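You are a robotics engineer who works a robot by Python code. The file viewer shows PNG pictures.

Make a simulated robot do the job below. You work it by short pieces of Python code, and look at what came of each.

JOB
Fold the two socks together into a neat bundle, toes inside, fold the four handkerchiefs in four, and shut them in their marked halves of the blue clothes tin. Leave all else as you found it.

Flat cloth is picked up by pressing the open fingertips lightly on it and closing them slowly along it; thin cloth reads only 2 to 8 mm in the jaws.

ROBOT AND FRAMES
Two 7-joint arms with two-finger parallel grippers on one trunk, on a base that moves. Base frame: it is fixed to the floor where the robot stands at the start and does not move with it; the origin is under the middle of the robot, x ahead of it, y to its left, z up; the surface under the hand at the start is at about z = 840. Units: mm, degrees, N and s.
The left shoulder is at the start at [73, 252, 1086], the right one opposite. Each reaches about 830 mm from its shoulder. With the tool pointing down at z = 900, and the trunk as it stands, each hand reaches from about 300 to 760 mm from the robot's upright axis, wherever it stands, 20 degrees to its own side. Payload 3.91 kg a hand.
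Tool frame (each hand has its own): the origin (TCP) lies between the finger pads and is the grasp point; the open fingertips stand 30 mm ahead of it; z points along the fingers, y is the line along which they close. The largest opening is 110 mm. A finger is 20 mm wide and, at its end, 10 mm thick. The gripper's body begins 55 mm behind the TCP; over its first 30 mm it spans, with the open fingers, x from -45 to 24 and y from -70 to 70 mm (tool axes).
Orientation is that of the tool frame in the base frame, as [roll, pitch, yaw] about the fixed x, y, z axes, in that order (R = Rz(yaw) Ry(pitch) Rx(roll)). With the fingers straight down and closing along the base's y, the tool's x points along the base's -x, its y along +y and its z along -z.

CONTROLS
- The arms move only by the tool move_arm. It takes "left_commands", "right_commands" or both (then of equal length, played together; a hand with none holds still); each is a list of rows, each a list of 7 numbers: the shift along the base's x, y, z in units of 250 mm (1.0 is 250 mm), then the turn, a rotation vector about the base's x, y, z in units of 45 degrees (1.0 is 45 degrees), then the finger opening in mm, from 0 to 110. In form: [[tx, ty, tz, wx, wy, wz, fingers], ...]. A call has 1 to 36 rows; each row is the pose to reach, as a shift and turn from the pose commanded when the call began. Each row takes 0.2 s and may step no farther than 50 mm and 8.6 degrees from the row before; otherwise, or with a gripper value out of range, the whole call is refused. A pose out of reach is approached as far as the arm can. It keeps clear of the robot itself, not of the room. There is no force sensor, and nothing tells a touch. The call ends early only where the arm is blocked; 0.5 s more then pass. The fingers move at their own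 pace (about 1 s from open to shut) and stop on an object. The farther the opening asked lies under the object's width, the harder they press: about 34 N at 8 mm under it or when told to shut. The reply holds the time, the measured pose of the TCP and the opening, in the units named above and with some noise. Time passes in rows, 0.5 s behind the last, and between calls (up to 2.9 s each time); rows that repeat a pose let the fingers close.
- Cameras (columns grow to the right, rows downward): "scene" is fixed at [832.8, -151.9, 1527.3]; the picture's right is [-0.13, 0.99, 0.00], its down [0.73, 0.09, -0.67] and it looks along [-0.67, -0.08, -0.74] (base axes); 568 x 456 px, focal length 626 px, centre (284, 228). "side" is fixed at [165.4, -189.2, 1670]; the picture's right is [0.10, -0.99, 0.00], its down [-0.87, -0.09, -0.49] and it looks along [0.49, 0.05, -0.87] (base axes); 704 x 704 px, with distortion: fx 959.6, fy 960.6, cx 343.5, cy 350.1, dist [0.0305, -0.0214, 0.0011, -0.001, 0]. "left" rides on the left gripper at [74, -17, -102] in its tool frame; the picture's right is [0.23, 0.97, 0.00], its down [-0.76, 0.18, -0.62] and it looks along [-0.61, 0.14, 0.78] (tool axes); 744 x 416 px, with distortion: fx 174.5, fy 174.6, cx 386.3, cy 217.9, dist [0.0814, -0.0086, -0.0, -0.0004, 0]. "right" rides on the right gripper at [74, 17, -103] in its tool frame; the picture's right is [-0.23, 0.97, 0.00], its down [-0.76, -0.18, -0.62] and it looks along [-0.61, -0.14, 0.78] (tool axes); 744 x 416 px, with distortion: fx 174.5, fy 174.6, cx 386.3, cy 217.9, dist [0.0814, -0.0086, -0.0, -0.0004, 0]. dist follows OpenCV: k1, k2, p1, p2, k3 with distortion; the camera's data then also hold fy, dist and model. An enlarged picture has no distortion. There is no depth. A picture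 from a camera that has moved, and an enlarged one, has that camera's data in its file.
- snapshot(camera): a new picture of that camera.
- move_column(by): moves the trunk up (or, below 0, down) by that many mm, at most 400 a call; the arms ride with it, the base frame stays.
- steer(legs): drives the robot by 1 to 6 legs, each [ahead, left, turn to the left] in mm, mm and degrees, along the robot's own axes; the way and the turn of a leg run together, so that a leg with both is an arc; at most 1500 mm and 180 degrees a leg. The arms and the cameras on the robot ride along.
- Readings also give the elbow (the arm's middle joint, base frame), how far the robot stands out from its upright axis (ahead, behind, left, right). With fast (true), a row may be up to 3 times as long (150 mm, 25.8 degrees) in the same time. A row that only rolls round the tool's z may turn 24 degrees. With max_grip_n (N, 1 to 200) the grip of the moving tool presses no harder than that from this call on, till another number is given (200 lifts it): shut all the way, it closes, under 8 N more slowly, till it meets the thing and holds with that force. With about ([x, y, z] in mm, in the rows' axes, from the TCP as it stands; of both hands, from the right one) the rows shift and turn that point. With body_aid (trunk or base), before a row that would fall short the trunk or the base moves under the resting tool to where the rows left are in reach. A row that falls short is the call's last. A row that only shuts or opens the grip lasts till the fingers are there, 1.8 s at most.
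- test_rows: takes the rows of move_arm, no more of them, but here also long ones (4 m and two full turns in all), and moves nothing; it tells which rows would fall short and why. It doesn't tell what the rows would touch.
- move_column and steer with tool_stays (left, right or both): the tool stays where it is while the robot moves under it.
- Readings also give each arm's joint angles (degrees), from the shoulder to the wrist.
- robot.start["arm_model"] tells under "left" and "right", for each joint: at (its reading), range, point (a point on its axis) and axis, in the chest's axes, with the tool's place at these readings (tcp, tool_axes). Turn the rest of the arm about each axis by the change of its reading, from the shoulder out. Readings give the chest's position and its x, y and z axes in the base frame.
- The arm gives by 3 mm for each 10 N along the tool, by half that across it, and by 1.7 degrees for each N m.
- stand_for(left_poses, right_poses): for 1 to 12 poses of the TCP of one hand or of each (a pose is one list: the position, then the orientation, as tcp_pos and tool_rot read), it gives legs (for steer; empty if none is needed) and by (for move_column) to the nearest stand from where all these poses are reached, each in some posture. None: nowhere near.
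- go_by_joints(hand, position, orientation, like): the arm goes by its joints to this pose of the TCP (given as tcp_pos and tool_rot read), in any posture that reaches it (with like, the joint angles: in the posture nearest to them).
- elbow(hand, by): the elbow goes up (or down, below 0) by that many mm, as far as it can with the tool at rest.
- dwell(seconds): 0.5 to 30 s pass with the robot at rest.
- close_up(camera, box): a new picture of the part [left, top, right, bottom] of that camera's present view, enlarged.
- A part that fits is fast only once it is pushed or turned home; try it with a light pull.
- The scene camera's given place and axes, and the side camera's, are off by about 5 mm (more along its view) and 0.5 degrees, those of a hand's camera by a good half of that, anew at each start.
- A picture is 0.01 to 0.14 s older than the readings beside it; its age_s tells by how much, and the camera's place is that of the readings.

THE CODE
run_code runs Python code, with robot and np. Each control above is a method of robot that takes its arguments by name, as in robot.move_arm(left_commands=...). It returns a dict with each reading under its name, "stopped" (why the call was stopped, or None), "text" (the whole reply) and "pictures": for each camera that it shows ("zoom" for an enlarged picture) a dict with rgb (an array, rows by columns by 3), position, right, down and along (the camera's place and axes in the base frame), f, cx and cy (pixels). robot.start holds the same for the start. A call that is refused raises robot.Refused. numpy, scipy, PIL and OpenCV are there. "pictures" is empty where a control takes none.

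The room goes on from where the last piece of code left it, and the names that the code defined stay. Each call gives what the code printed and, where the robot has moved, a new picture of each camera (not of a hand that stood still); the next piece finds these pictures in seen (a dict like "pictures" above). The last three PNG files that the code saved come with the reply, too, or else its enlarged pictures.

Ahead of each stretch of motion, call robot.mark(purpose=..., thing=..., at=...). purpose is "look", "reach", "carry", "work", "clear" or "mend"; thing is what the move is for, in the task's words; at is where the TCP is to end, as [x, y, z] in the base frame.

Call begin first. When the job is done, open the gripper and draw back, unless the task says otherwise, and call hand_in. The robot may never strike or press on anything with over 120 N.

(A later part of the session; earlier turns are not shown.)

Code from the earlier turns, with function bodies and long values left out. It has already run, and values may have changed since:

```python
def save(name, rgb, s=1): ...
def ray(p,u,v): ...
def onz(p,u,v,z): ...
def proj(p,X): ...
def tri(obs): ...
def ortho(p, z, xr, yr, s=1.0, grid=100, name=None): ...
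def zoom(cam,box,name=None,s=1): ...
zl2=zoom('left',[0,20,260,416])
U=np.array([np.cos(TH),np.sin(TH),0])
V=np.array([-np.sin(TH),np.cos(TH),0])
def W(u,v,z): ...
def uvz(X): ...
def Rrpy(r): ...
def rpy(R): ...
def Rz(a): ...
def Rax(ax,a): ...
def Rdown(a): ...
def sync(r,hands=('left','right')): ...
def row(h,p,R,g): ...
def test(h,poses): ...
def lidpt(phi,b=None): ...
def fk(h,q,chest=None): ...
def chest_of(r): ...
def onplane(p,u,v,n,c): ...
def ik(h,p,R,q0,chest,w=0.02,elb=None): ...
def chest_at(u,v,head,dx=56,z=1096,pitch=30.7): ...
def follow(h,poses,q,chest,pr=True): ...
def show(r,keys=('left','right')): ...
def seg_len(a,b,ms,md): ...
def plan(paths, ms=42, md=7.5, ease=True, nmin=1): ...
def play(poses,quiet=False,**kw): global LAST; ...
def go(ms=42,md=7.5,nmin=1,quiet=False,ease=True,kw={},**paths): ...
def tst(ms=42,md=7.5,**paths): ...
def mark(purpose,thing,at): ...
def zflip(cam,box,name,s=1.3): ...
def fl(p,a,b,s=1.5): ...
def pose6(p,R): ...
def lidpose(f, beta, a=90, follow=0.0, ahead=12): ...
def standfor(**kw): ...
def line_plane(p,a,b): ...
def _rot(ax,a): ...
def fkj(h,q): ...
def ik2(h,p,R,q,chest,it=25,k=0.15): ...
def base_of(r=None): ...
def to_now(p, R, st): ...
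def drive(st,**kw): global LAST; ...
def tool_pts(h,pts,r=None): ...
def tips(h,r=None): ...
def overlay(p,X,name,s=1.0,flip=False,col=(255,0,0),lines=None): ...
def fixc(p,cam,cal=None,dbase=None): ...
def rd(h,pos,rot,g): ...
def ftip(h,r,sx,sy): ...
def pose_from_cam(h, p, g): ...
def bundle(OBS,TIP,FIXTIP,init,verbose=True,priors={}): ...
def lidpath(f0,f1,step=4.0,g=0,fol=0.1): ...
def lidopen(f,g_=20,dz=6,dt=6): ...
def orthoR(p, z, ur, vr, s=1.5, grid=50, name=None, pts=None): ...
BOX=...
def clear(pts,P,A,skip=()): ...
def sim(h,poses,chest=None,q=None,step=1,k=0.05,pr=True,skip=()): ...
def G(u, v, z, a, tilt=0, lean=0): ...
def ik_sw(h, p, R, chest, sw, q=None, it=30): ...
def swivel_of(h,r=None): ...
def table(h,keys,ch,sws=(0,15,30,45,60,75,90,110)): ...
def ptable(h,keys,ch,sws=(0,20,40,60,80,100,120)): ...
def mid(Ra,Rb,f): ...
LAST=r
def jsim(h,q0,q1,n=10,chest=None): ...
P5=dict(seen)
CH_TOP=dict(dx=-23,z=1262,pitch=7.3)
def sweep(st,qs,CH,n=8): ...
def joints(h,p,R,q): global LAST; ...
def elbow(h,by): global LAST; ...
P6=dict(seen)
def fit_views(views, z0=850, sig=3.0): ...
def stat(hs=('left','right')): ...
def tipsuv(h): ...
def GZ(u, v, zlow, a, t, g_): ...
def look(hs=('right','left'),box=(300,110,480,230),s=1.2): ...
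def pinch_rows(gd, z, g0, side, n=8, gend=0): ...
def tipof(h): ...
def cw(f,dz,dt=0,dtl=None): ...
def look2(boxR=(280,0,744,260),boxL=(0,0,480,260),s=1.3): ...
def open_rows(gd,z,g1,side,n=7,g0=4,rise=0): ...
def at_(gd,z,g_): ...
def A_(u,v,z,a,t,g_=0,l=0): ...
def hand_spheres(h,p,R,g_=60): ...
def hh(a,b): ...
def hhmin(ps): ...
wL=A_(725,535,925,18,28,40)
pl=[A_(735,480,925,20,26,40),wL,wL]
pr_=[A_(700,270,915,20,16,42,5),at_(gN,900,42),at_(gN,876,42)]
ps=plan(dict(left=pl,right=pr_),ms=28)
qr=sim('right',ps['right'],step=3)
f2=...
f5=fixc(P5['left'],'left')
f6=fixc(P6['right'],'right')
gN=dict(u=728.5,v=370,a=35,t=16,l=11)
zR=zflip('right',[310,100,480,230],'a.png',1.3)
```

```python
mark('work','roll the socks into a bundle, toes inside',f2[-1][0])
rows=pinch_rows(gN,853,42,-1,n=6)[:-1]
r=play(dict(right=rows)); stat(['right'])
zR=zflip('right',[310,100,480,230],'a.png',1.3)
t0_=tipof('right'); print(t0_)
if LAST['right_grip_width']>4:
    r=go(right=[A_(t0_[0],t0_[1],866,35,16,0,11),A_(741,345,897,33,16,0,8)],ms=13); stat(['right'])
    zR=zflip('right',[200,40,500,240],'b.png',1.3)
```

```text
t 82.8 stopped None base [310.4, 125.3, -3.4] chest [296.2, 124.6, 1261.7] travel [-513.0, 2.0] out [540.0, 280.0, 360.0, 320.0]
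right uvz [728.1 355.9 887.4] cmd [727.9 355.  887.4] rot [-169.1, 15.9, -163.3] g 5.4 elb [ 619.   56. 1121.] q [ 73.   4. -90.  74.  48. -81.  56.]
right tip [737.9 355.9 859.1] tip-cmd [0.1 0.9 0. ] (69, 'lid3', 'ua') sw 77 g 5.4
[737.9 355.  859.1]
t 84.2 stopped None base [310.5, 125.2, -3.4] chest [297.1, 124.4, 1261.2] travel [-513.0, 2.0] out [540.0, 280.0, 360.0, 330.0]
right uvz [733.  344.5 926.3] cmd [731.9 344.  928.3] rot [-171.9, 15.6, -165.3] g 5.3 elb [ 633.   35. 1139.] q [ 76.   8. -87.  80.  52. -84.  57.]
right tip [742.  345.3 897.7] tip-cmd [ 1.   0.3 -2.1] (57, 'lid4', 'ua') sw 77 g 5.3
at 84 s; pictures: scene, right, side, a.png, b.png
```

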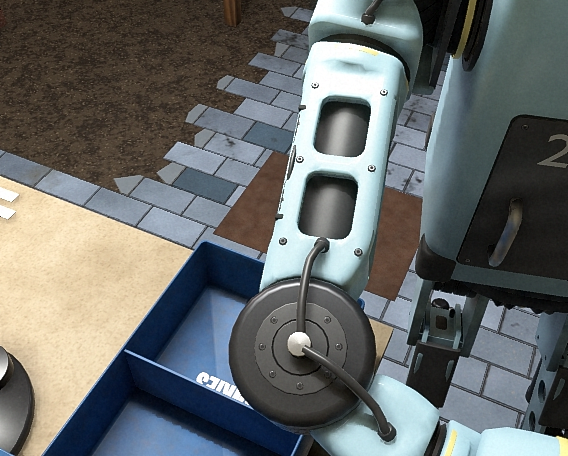

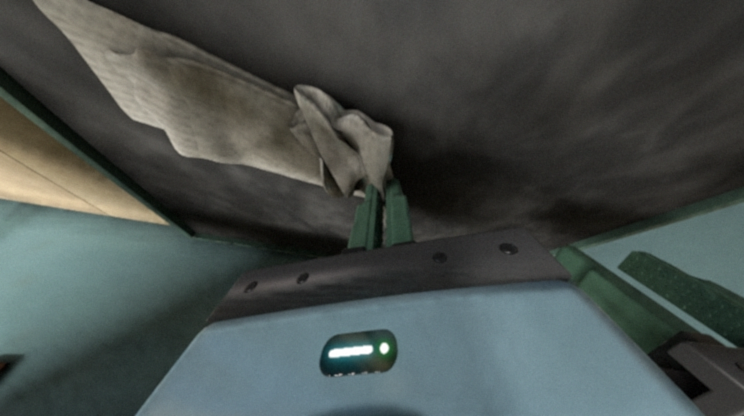

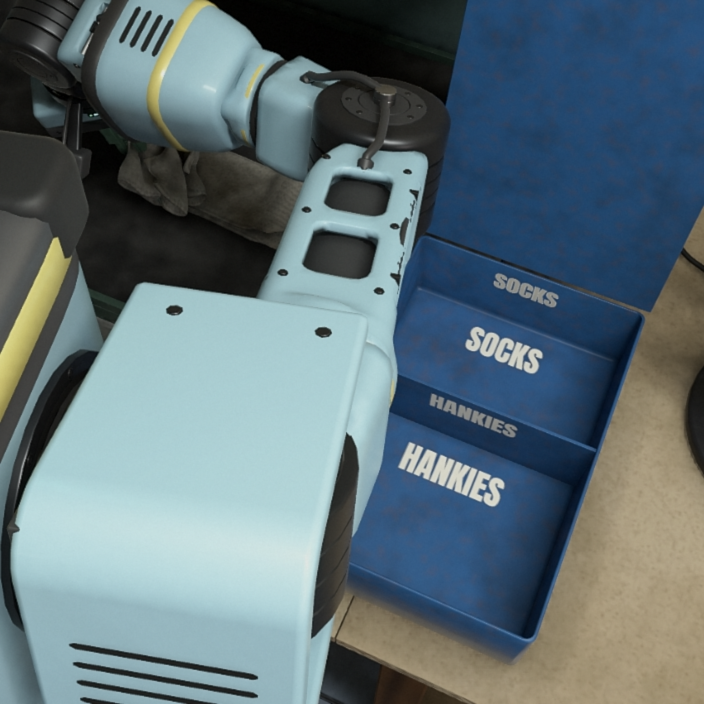

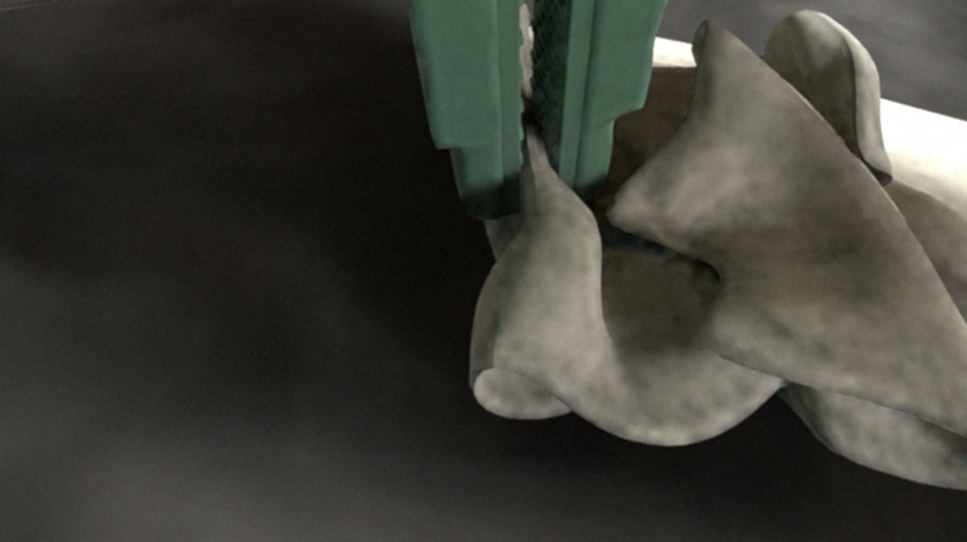

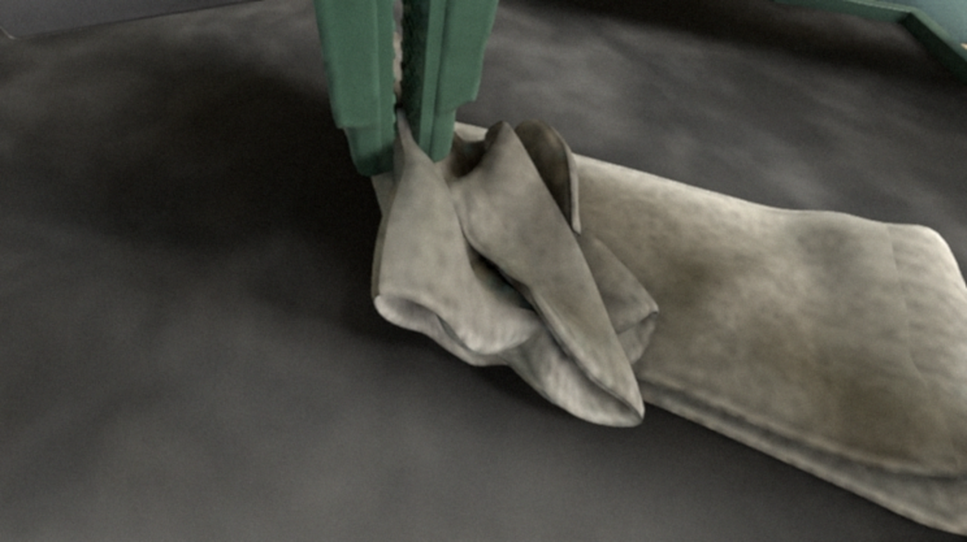

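```python
r=go(right=[A_(745,315,930,27,16,0,3),A_(749,265,944,15,16,0,-5)],ms=15); stat(['right'])
zR=zflip('right',[220,20,520,240],'a.png',1.3); zflip('left',[0,0,330,230],'b.png',1.3); zoom('side',[90,90,330,290],'c.png');
```

```text
t 86.3 stopped None base [310.4, 125.2, -3.4] chest [296.7, 124.4, 1261.5] travel [-513.0, 2.0] out [540.0, 280.0, 360.0, 440.0]
right uvz [742.4 260.8 973.7] cmd [741.7 260.3 975.5] rot [174.9, 15.7, 176.7] g 5.1 elb [ 637.  -72. 1144.] q [ 74.  26. -78.  98.  57. -84.  69.]
right tip [749.5 265.5 944.9] tip-cmd [ 0.5  0.5 -1.8] (31, 'lid4', 'fa') sw 74 g 5.1
at 86 s; pictures: scene, right, side, a.png, b.png, c.png
```

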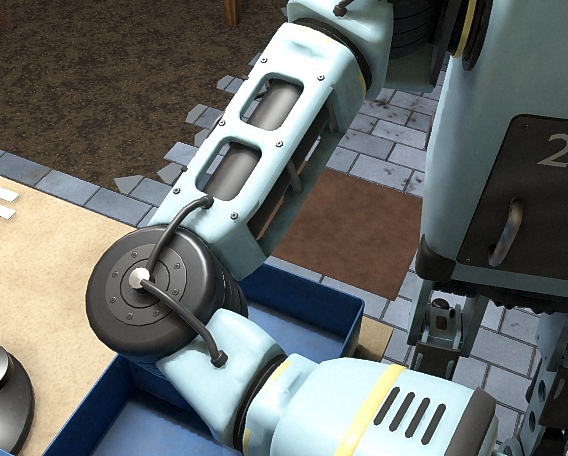

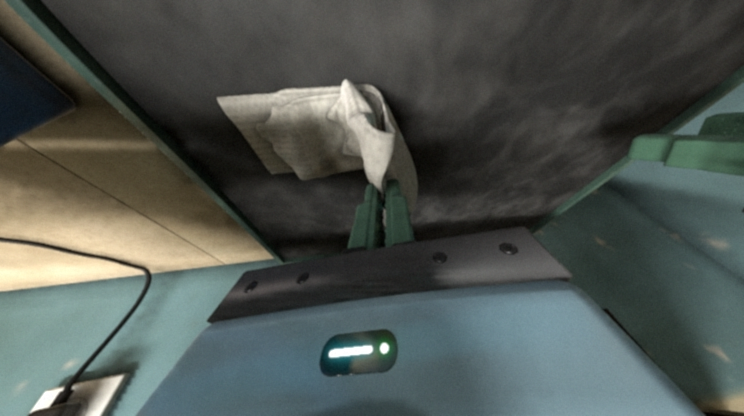

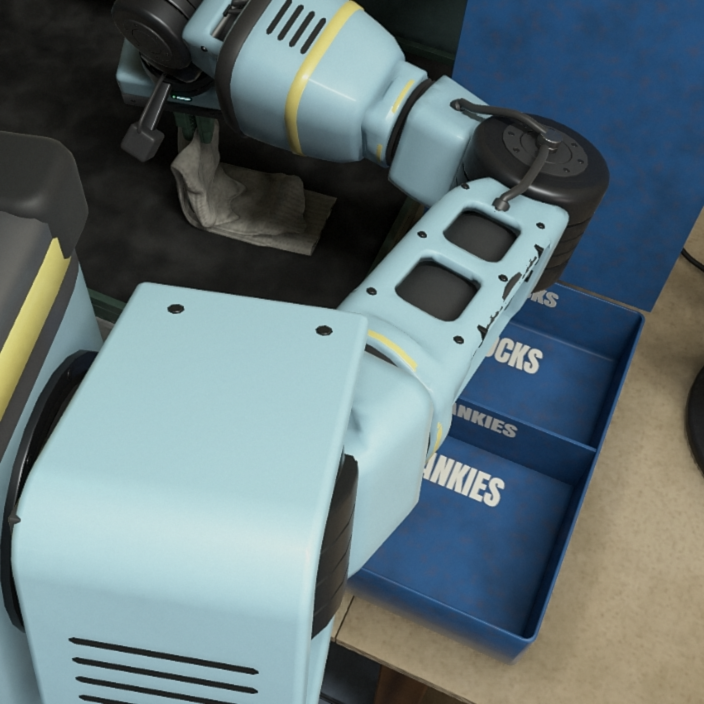

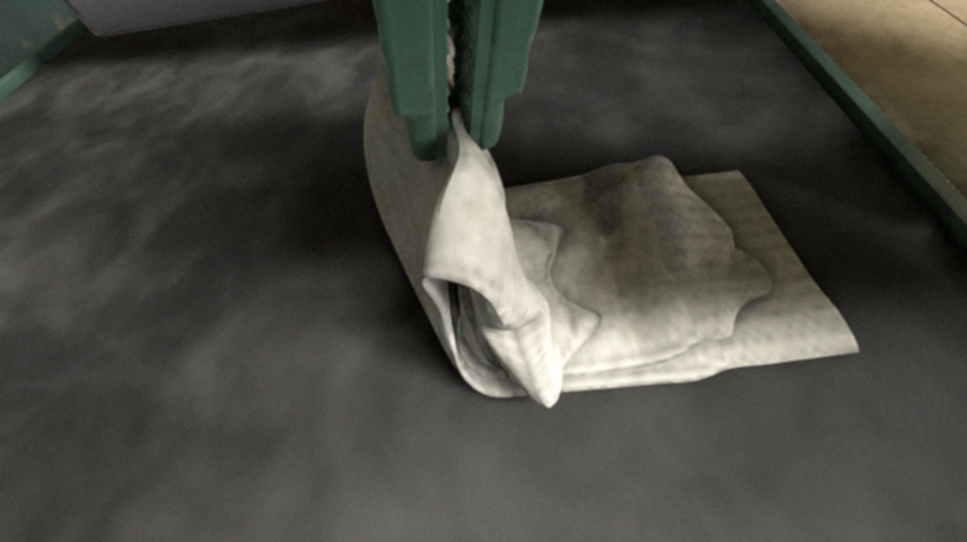

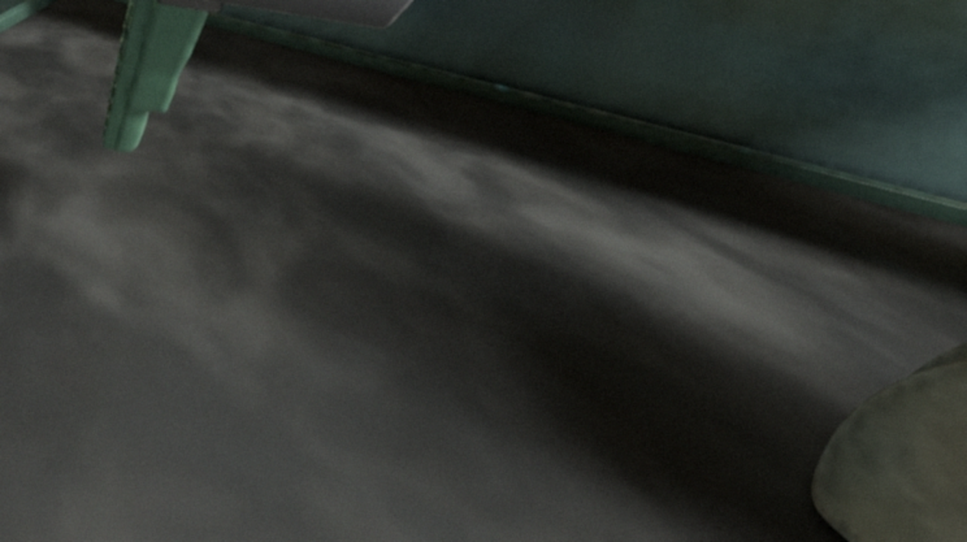

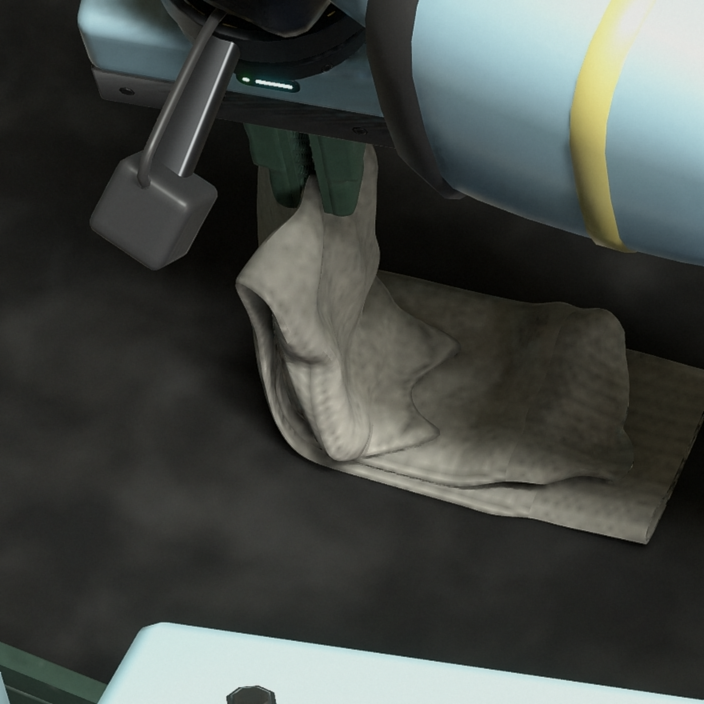

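```python
orthoR(fixc(zR,'right'),858,(660,830),(100,320),4,20,'a.png',tipsuv('right'))
zs_=zoom('side',[130,110,370,290]); orthoR(fixc(zs_,'side'),858,(660,830),(100,320),4,20,'b.png');
```

```text
at 86 s; pictures: a.png, b.png
```

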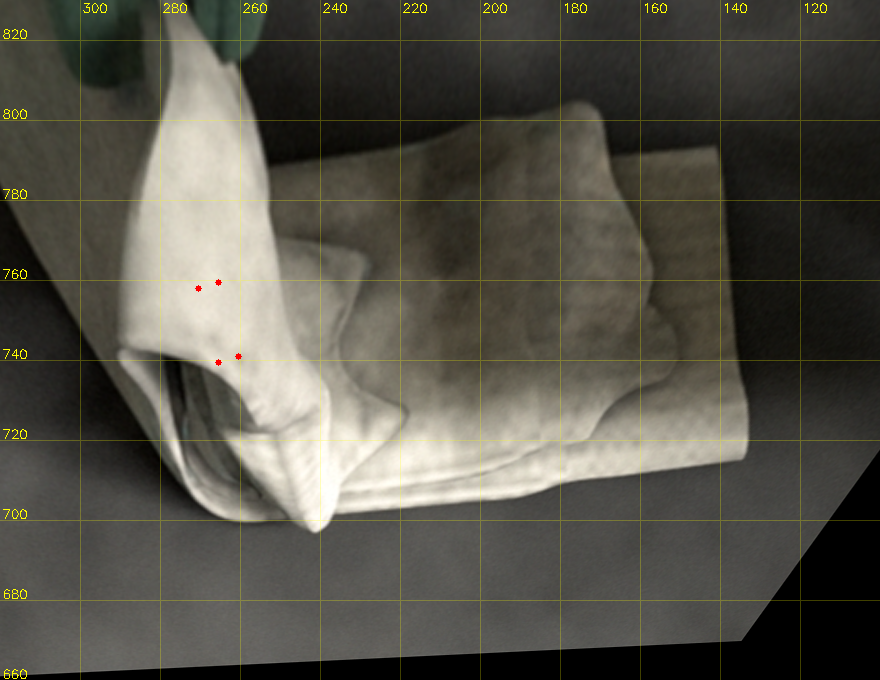

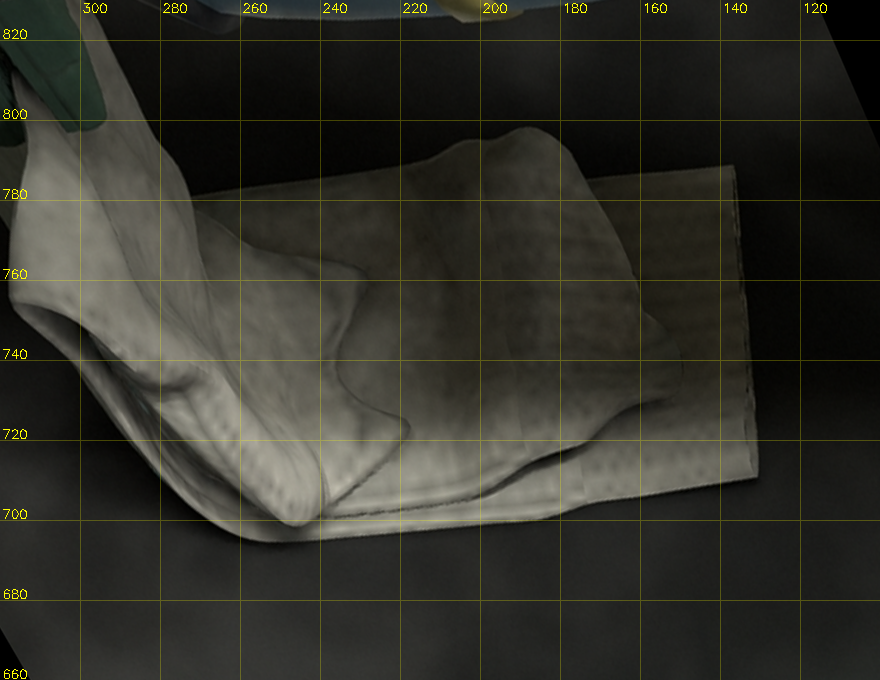

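```python
f2=[A_(751,225,932,9,16,0,-9),A_(753,196,904,6,15,0,-13),A_(754,186,877,5.5,14,0,-14)]
ps=plan(dict(right=f2),ms=14); sim('right',ps['right'],step=0)
r=play(ps); stat(['right'])
zR=zflip('right',[280,80,560,240],'a.png',1.3); orthoR(fixc(zR,'right'),860,(660,830),(100,320),4,20,'b.png',tipsuv('right'));
```

```text
right worst (9, 'lid3', 'fa', 8) margin 32 err 0.0 body 266
t 89.0 stopped None base [310.5, 125.2, -3.4] chest [296.8, 124.4, 1261.3] travel [-513.0, 2.0] out [540.0, 280.0, 360.0, 520.0]
right uvz [748.1 178.2 906.2] cmd [747.7 178.1 907.7] rot [165.8, 13.7, 167.2] g 4.9 elb [ 599. -159. 1115.] q [ 64.  41. -76. 102.  56. -69.  68.]
right tip [754.2 186.1 877.9] tip-cmd [ 0.2  0.1 -1.5] (8, 'lid3', 'fa') sw 76 g 4.9
at 89 s; pictures: scene, right, side, a.png, b.png
```

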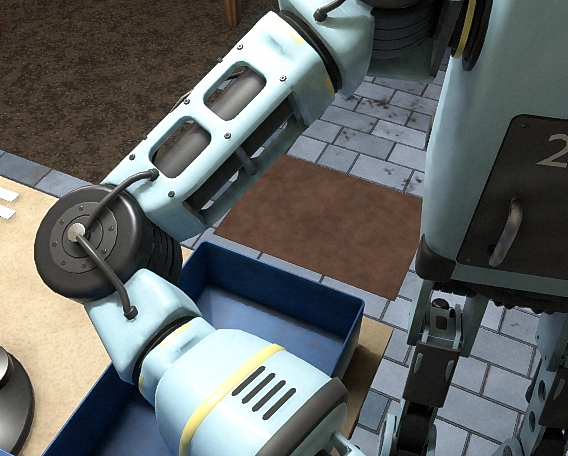

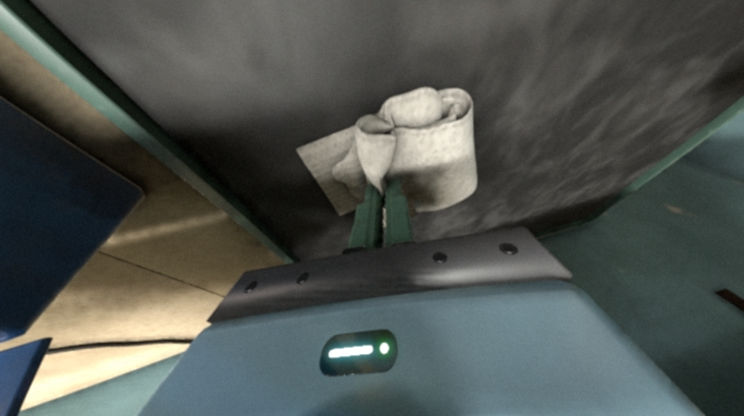

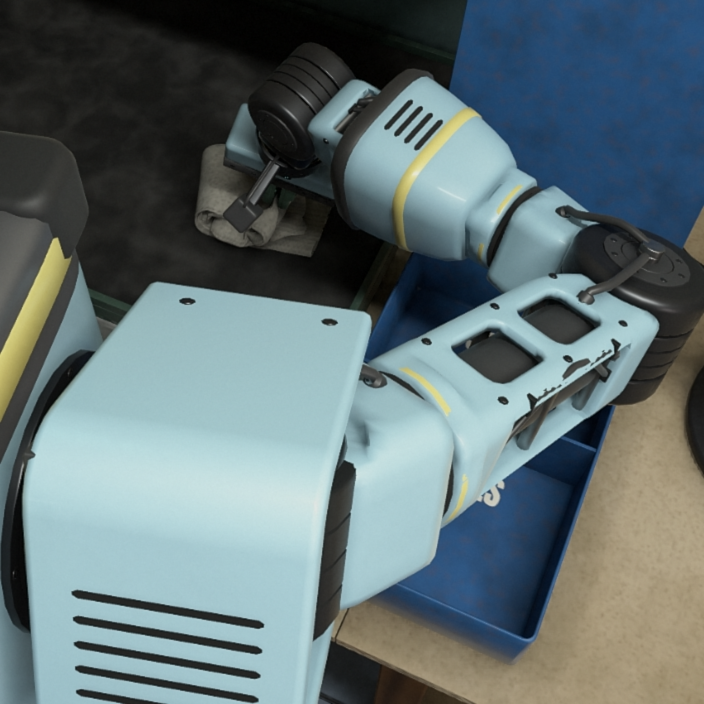

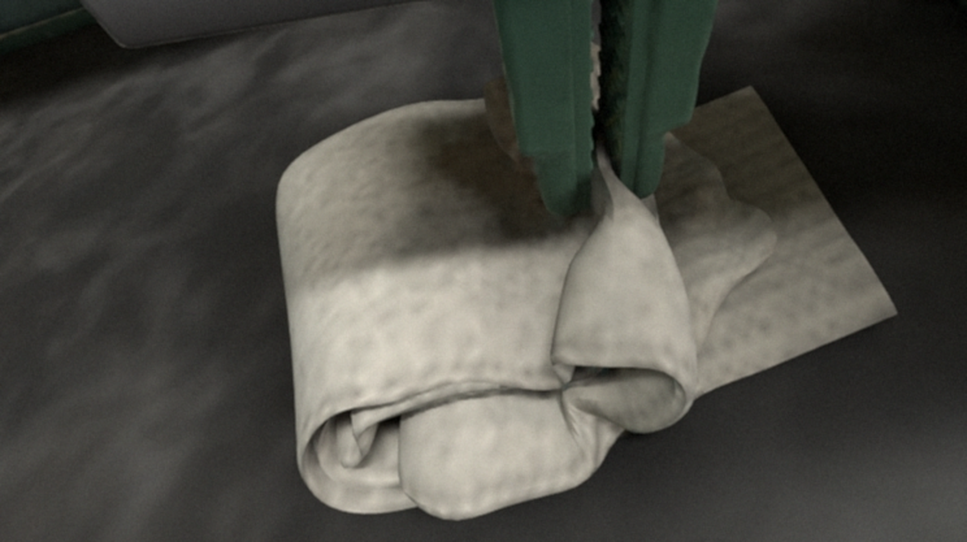

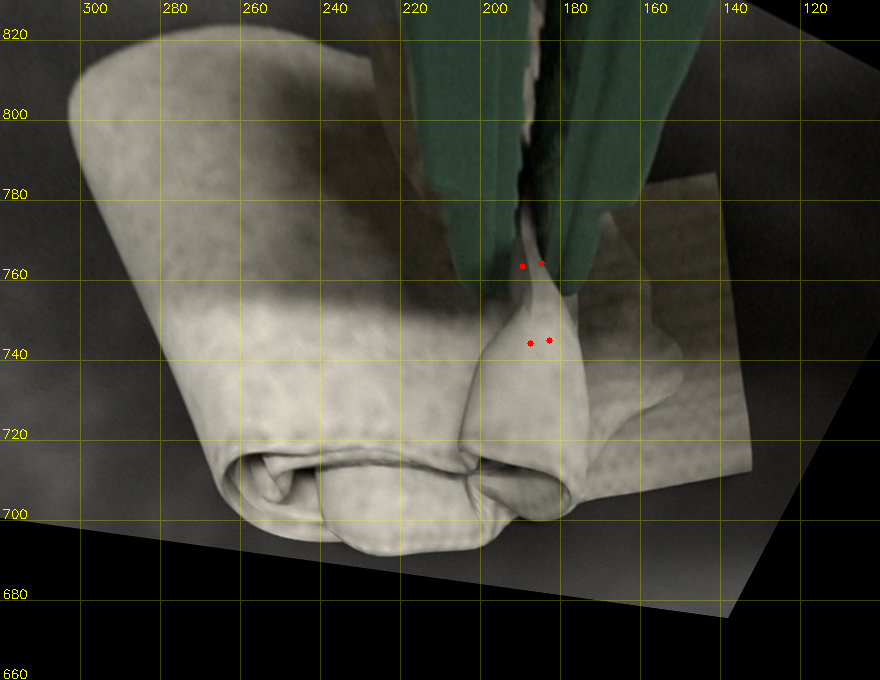

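```python
gC=dict(u=757,v=161,a=6,t=23,l=-11)
pth=[A_(756,172,878,6,19,34,-13),at_(gC,875,58),at_(gC,856,58)]
ps=plan(dict(right=pth),ms=9,md=3); qr=sim('right',ps['right'],step=2)
print(uvz(np.array([at_(gC,856,58)[0]+at_(gC,856,58)[1].apply([10,s*29,30]) for s in (-1,1)])))
# carry to the tin
cp=[A_(759,184,862,6,23,0,-11),A_(745,195,930,4,23,0,-5),A_(715,190,1040,2,25,0,0),A_(680,100,1065,0,25,0,0),A_(665,0,1065,0,22,0,0),A_(665,-50,1040,0,15,0,0),A_(665,-55,965,0,10,0,0),A_(665,-90,915,0,8,0,-5),A_(665,-130,865,0,8,0,-10)]
sim('right',plan(dict(right=cp),ms=30)['right'][3:],q=qr,step=2);
```

```text
[748. 174. 908.] e 0.0 mg 40 body 275 (12, 'lid3', 'fa') q [ 64.  42. -76. 104.  54. -69.  69.] elb [ 597. -164. 1116.]
[747. 161. 908.] e 0.0 mg 36 body 269 (22, 'fan', 'ua') q [ 62.  44. -77. 108.  47. -68.  72.] elb [ 589. -177. 1117.]
[746. 154. 899.] e 0.0 mg 35 body 265 (23, 'fan', 'ua') q [ 61.  45. -78. 109.  43. -67.  74.] elb [ 585. -181. 1113.]
[746. 154. 887.] e 0.0 mg 36 body 265 (26, 'fan', 'ua') q [ 60.  44. -79. 108.  41. -66.  74.] elb [ 583. -179. 1108.]
right worst (12, 'lid3', 'fa', 0) margin 34 err 0.0 body 265
[[753.  132.  850.9]
 [742.7 188.1 861.1]]
[734. 191. 958.] e 0.0 mg 30 body 249 (42, 'fan', 'ua') q [ 68.  37. -77. 112.  45. -85.  81.] elb [ 613. -137. 1125.]
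[ 718.  191. 1015.] e 0.0 mg 19 body 237 (47, 'fan', 'ua') q [ 73.  36. -75. 118.  49. -96.  86.] elb [ 626. -127. 1148.]
[ 702.  189. 1072.] e 0.0 mg 10 body 214 (56, 'fan', 'ua') q [  79.   34.  -73.  122.   55. -105.   90.] elb [ 639. -115. 1177.]
[ 681.  135. 1087.] e 0.0 mg 10 body 179 (10, 'fan', 'ua') q [  81.   44.  -72.  132.   60. -105.   93.] elb [ 623. -167. 1195.]
[ 665.   80. 1096.] e 0.0 mg 5 body 155 (-2, 'fan', 'ua') q [  82.   55.  -70.  139.   64. -103.   92.] elb [ 593. -223. 1211.]
[ 657.   21. 1097.] e 0.0 mg 1 body 160 (49, 'fan', 'ua') q [ 80.  69. -68. 143.  68. -97.  85.] elb [ 541. -282. 1226.]
[ 656.  -35. 1079.] e 0.0 mg 3 body 194 (56, 'fan', 'fa') q [ 77.  81. -68. 141.  73. -89.  74.] elb [ 486. -321. 1241.]
[ 659.  -53. 1030.] e 0.0 mg 8 body 216 (49, 'fan', 'fa') q [ 71.  83. -72. 136.  71. -82.  69.] elb [ 476. -326. 1236.]
[660. -71. 975.] e 0.0 mg 13 body 238 (36, 'lid2', 'hand') q [ 66.  84. -77. 131.  68. -73.  64.] elb [ 466. -330. 1231.]
[ 661. -107.  929.] e 0.0 mg 20 body 274 (24, 'lid1', 'hand') q [ 60.  88. -81. 124.  70. -58.  55.] elb [ 445. -340. 1239.]
[ 661. -135.  896.] e 0.0 mg 26 body 301 (9, 'fan', 'hand') q [ 57.  90. -84. 118.  74. -48.  46.] elb [ 437. -343. 1241.]
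right worst (-5, 'fan', 'ua', 7) margin 1 err 0.0 body 155
at 89 s; pictures: none, as the robot has not moved
```

```python
r=play(plan(dict(right=pth[:2]+[at_(gC,862,58),at_(gC,855.5,58)]),ms=8,md=3)); stat(['right'])
zR=zflip('right',[280,80,560,240],'a.png',1.3);
```

```text
t 90.7 stopped None base [310.4, 125.2, -3.4] chest [296.2, 124.3, 1261.7] travel [-513.0, 2.0] out [540.0, 280.0, 360.0, 540.0]
right uvz [746.8 153.8 886.9] cmd [746.2 154.1 886.5] rot [168.7, 22.8, 167.9] g 58.1 elb [ 582. -180. 1107.] q [ 60.  44. -78. 107.  42. -66.  73.]
right tip [757.6 160.8 859.8] tip-cmd [ 0.6 -0.2  0.4] (26, 'fan', 'ua') sw 78 g 58.1
at 91 s; pictures: scene, right, side, a.png
```

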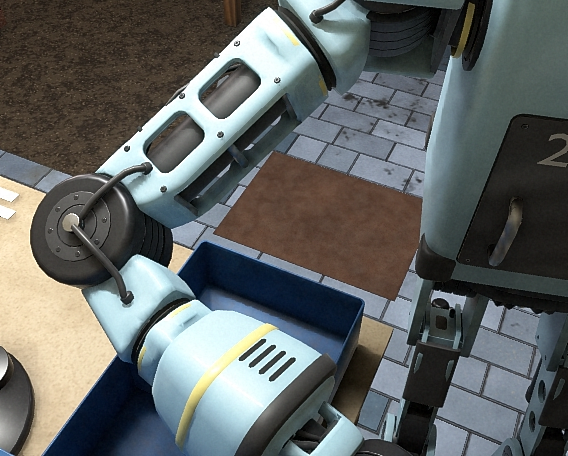

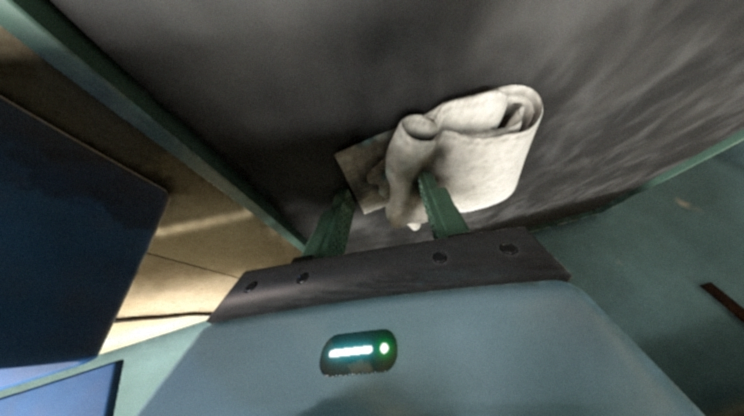

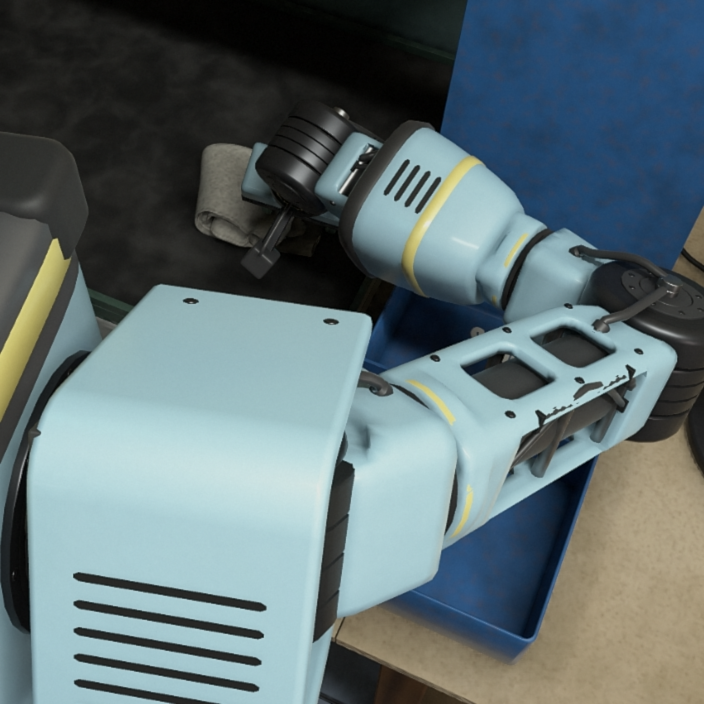

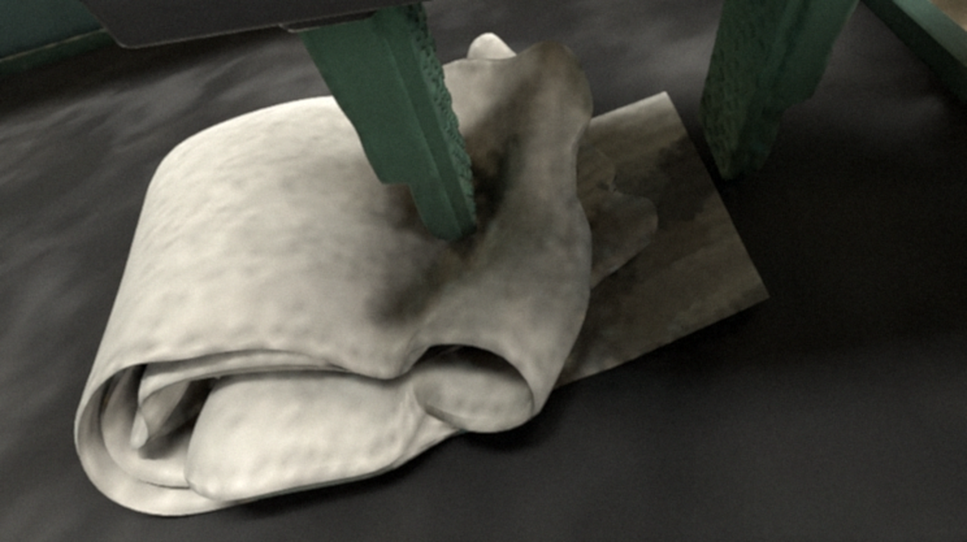

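```python
p,R,_=at_(gC,855,58); inner=p+R.apply([0,29,30])
rows=[]
for g_,l in [(53,-12),(47,-13.3),(41,-15),(35,-16.5),(29,-17.5),(23,-17.5),(17,-17),(11,-16),(0,-16)]:
    R=G(0,0,0,6,23,l)[1]; rows.append((inner-R.apply([0,max(g_,11)/2,30]),R,g_))
rows.append(rows[-1])
sim('right',rows,step=0)
mark('reach','the sock bundle',rows[-1][0])
r=play(dict(right=rows)); stat(['right'])
zR=zflip('right',[280,80,560,240],'a.png',1.3);
```

```text
right worst (27, 'fan', 'ua', 0) margin 37 err 0.0 body 263
t 93.3 stopped None base [310.5, 125.3, -3.4] chest [296.3, 124.4, 1261.6] travel [-513.0, 2.0] out [540.0, 280.0, 360.0, 530.0]
right uvz [743.3 175.  889.9] cmd [742.7 174.5 889.2] rot [163.6, 22.8, 167.9] g 8.8 elb [ 582. -175. 1102.] q [ 59.  44. -76. 107.  43. -62.  72.]
right tip [753.5 184.6 863.4] tip-cmd [0.5 0.7 0.8] (27, 'lid2', 'fa') sw 77 g 8.8
at 93 s; pictures: scene, right, side, a.png
```

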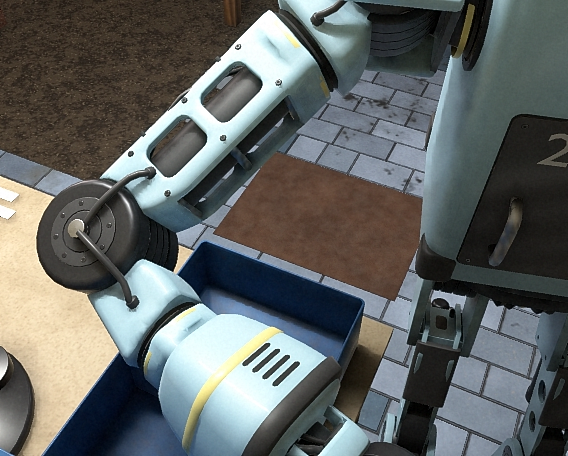

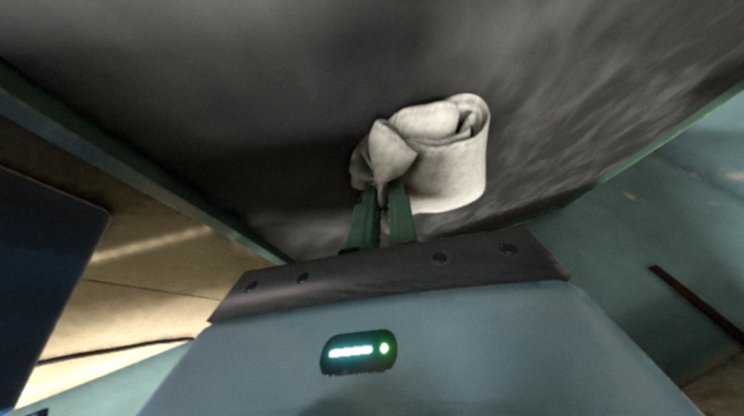

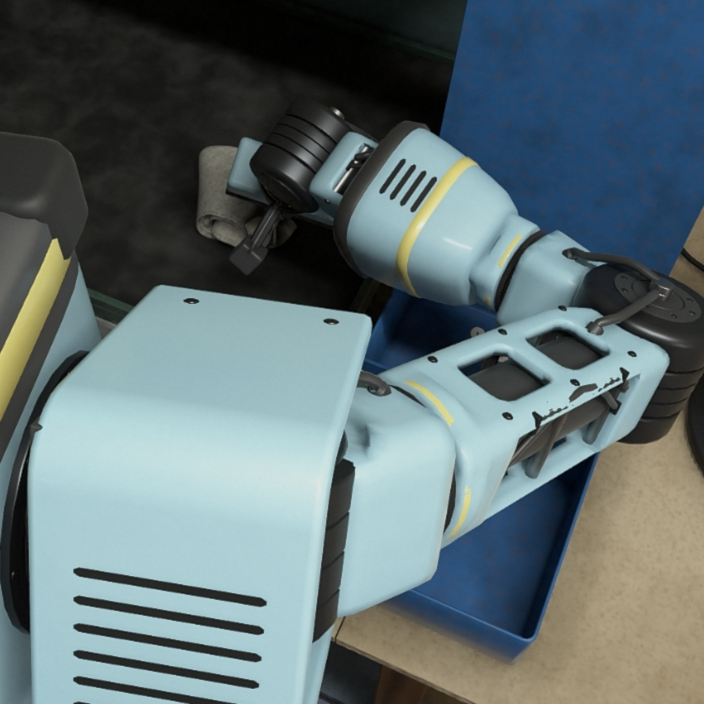

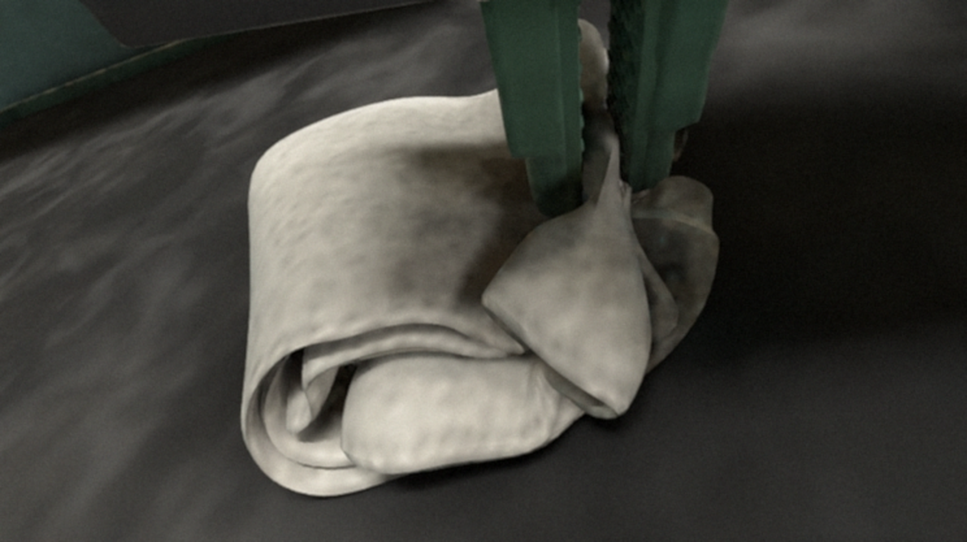

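```python
mark('carry','sock bundle into the SOCKS half',W(662,-110,895))
pth=[A_(752,190,885,6,23,0,-14),A_(748,208,925,5,23,0,-9),A_(742,230,962,4,23,0,-4)]
ps=plan(dict(right=pth),ms=15); sim('right',ps['right'],step=0)
r=play(ps); stat(['right'])
zR=zflip('right',[260,20,540,240],'a.png',1.3); zoom('side',[130,70,350,290],'b.png');
```

```text
right worst (29, 'fan', 'ua', 1) margin 23 err 0.0 body 245
t 95.5 stopped None base [310.4, 125.2, -3.4] chest [296.3, 124.3, 1261.8] travel [-513.0, 2.0] out [540.0, 280.0, 360.0, 460.0]
right uvz [731.2 227.  991.8] cmd [730.5 227.1 993.5] rot [175.9, 23.0, 166.0] g 8.3 elb [ 630.  -98. 1139.] q [ 72.  31. -77. 110.  48. -91.  83.]
right tip [742.7 230.  964.3] tip-cmd [ 0.7  0.  -1.7] (44, 'lid4', 'fa') sw 73 g 8.3
at 96 s; pictures: scene, right, side, a.png, b.png
```

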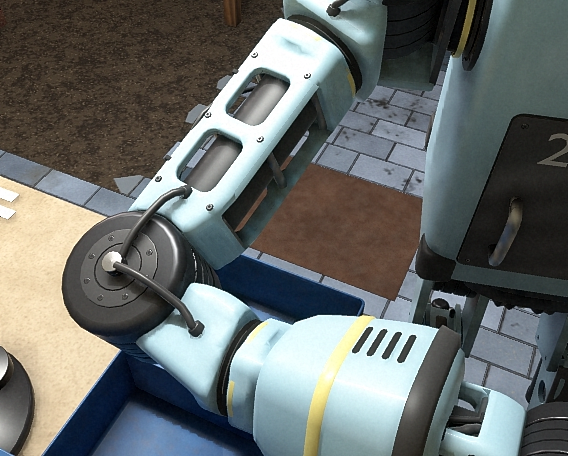

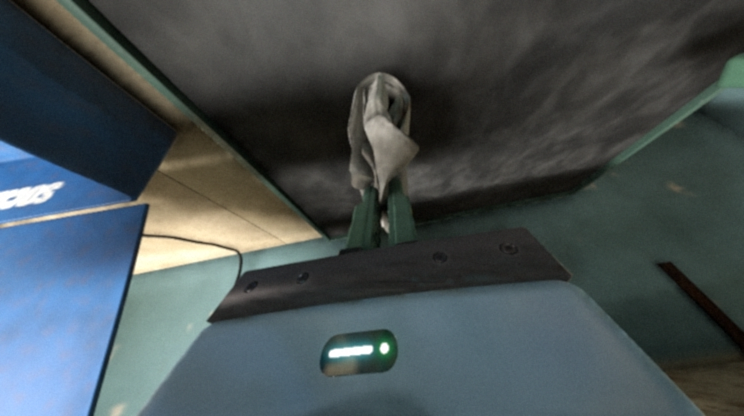

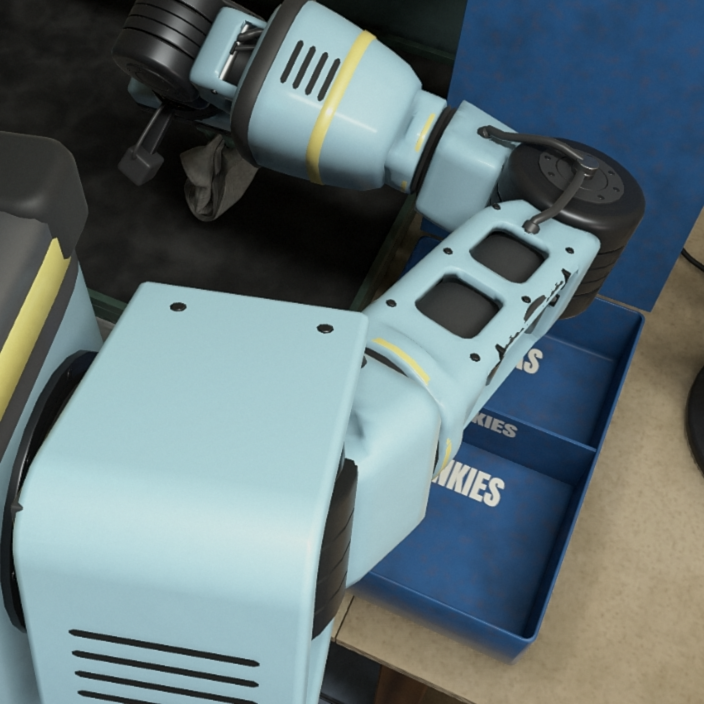

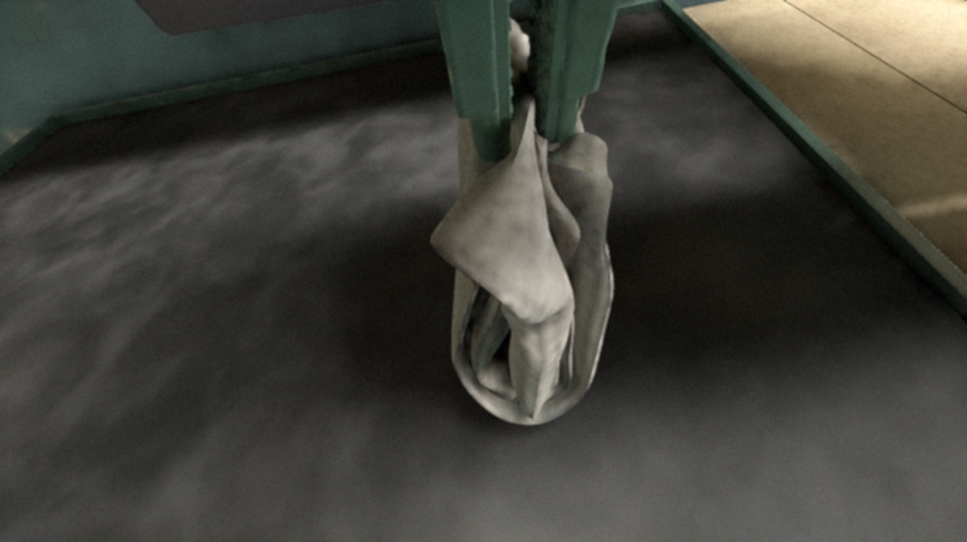

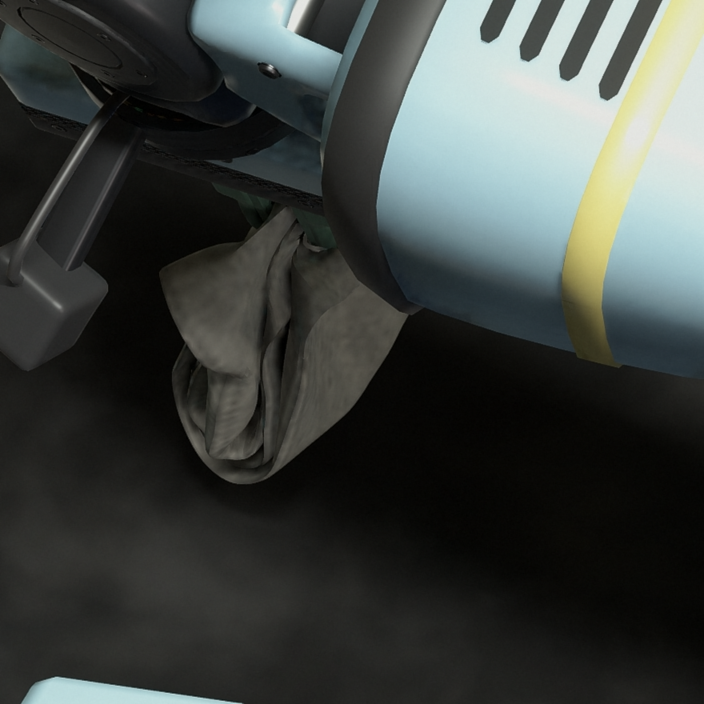

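```python
zs_=zoom('side',[130,70,350,290])
bot=uvz(tri([(fixc(zR,'right'),*fl(zR,533,424,1.3)),(fixc(zs_,'side'),243,484)])[0]); print('bottom near corner',bot)
lift=A_(735,215,1052,10,24,0,0)
ps=plan(dict(right=[lift]),ms=25); qr=sim('right',ps['right'],step=0)
for S3 in [(170,110,-18),(150,130,-22),(160,90,-14)]:
    print(S3); sweep(S3,dict(left=LAST['left_joint angles'],right=qr),CH_TOP,5)
    cp=[A_(662,-45,1040,0,14,0,0),A_(662,-48,960,0,8,0,0),A_(662,-75,915,0,8,0,-3),A_(662,-125,865,0,8,0,-8)]
    sim('right',cp,chest_at(*S3,**CH_TOP),q=qr)
```

```text
bottom near corner [702.1 245.7 862.6]
right worst (46, 'lid4', 'fa', 0) margin 15 err 0.0 body 238
(170, 110, -18)
 left tip [715. 534. 927.] (42, 'rack', 'ua') right tip [ 726.  214. 1056.] (64, 'lid5', 'ua')
 left tip [713. 478. 927.] (75, 'rack', 'ua') right tip [ 703.  158. 1056.] (38, 'fan', 'ua')
 left tip [709. 420. 927.] (109, 'rack', 'ua') right tip [ 679.  102. 1056.] (46, 'fan', 'ua')
 left tip [703. 362. 927.] (139, 'cab', 'fa') right tip [ 652.   46. 1056.] (86, 'fan', 'ua')
 left tip [695. 302. 927.] (141, 'cab', 'fa') right tip [ 624.  -10. 1056.] (108, 'fan', 'fa')
[ 655.  -45. 1072.] e 0.0 mg 19 body 282 (69, 'lid4', 'hand') q [ 83.  34. -71. 102.  67. -96.  62.] elb [ 453. -304. 1195.]
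[658. -48. 991.] e 0.0 mg 24 body 295 (40, 'lid2', 'hand') q [ 76.  33. -75.  94.  66. -91.  58.] elb [ 448. -295. 1161.]
[658. -77. 946.] e 0.0 mg 32 body 303 (29, 'lid1', 'hand') q [ 71.  37. -75.  93.  65. -83.  54.] elb [ 427. -318. 1143.]
[ 658. -129.  896.] e 0.0 mg 43 body 321 (18, 'lid0', 'hand') q [ 65.  43. -73.  90.  67. -72.  44.] elb [ 395. -348. 1127.]
right worst (18, 'lid0', 'hand', 3) margin 19 err 0.0 body 282
(150, 130, -22)
 left tip [715. 534. 927.] (42, 'rack', 'ua') right tip [ 726.  214. 1056.] (64, 'lid5', 'ua')
 left tip [713. 475. 927.] (72, 'rack', 'ua') right tip [ 697.  155. 1056.] (45, 'fan', 'ua')
 left tip [708. 413. 927.] (104, 'rack', 'ua') right tip [ 666.   95. 1056.] (68, 'fan', 'ua')
 left tip [699. 350. 927.] (139, 'rack', 'ua') right tip [ 632.   37. 1056.] (120, 'lid4', 'hand')
 left tip [687. 285. 927.] (143, 'cab', 'fa') right tip [ 595.  -21. 1056.] (144, 'fan', 'fa')
[ 655.  -45. 1072.] e 0.0 mg 21 body 295 (69, 'lid4', 'hand') q [ 84.  30. -72.  93.  67. -94.  55.] elb [ 418. -280. 1199.]
[658. -48. 991.] e 0.0 mg 26 body 289 (40, 'lid2', 'hand') q [ 78.  27. -75.  85.  66. -89.  51.] elb [ 415. -268. 1166.]
[658. -77. 946.] e 0.0 mg 33 body 295 (29, 'lid1', 'hand') q [ 73.  31. -75.  83.  66. -82.  46.] elb [ 397. -287. 1146.]
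[ 658. -129.  896.] e 0.0 mg 42 body 305 (18, 'lid0', 'hand') q [ 68.  37. -73.  79.  69. -73.  35.] elb [ 370. -313. 1127.]
right worst (18, 'lid0', 'hand', 3) margin 21 err 0.0 body 289
(160, 90, -14)
 left tip [715. 534. 927.] (42, 'rack', 'ua') right tip [ 726.  214. 1056.] (64, 'lid5', 'ua')
 left tip [705. 481. 927.] (78, 'rack', 'ua') right tip [ 701.  161. 1056.] (37, 'fan', 'ua')
 left tip [695. 428. 927.] (115, 'rack', 'ua') right tip [ 676.  108. 1056.] (40, 'fan', 'ua')
 left tip [683. 373. 927.] (149, 'cab', 'fa') right tip [ 649.   55. 1056.] (74, 'fan', 'ua')
 left tip [670. 319. 927.] (155, 'cab', 'fa') right tip [ 622.    2. 1056.] (102, 'fan', 'fa')
[ 655.  -45. 1072.] e 0.0 mg 18 body 283 (62, 'fan', 'fa') q [ 82.  36. -71. 102.  67. -97.  65.] elb [ 467. -312. 1195.]
[658. -48. 991.] e 0.0 mg 24 body 297 (40, 'lid2', 'hand') q [ 76.  34. -74.  95.  66. -91.  61.] elb [ 461. -305. 1161.]
[658. -77. 946.] e 0.0 mg 32 body 304 (29, 'lid1', 'hand') q [ 71.  39. -74.  94.  65. -83.  57.] elb [ 440. -329. 1143.]
[ 658. -129.  896.] e 0.0 mg 43 body 321 (18, 'lid0', 'hand') q [ 64.  46. -73.  92.  67. -72.  48.] elb [ 408. -363. 1129.]
right worst (18, 'lid0', 'hand', 3) margin 18 err 0.0 body 283
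at 97 s; pictures: 197_zoom.png
```

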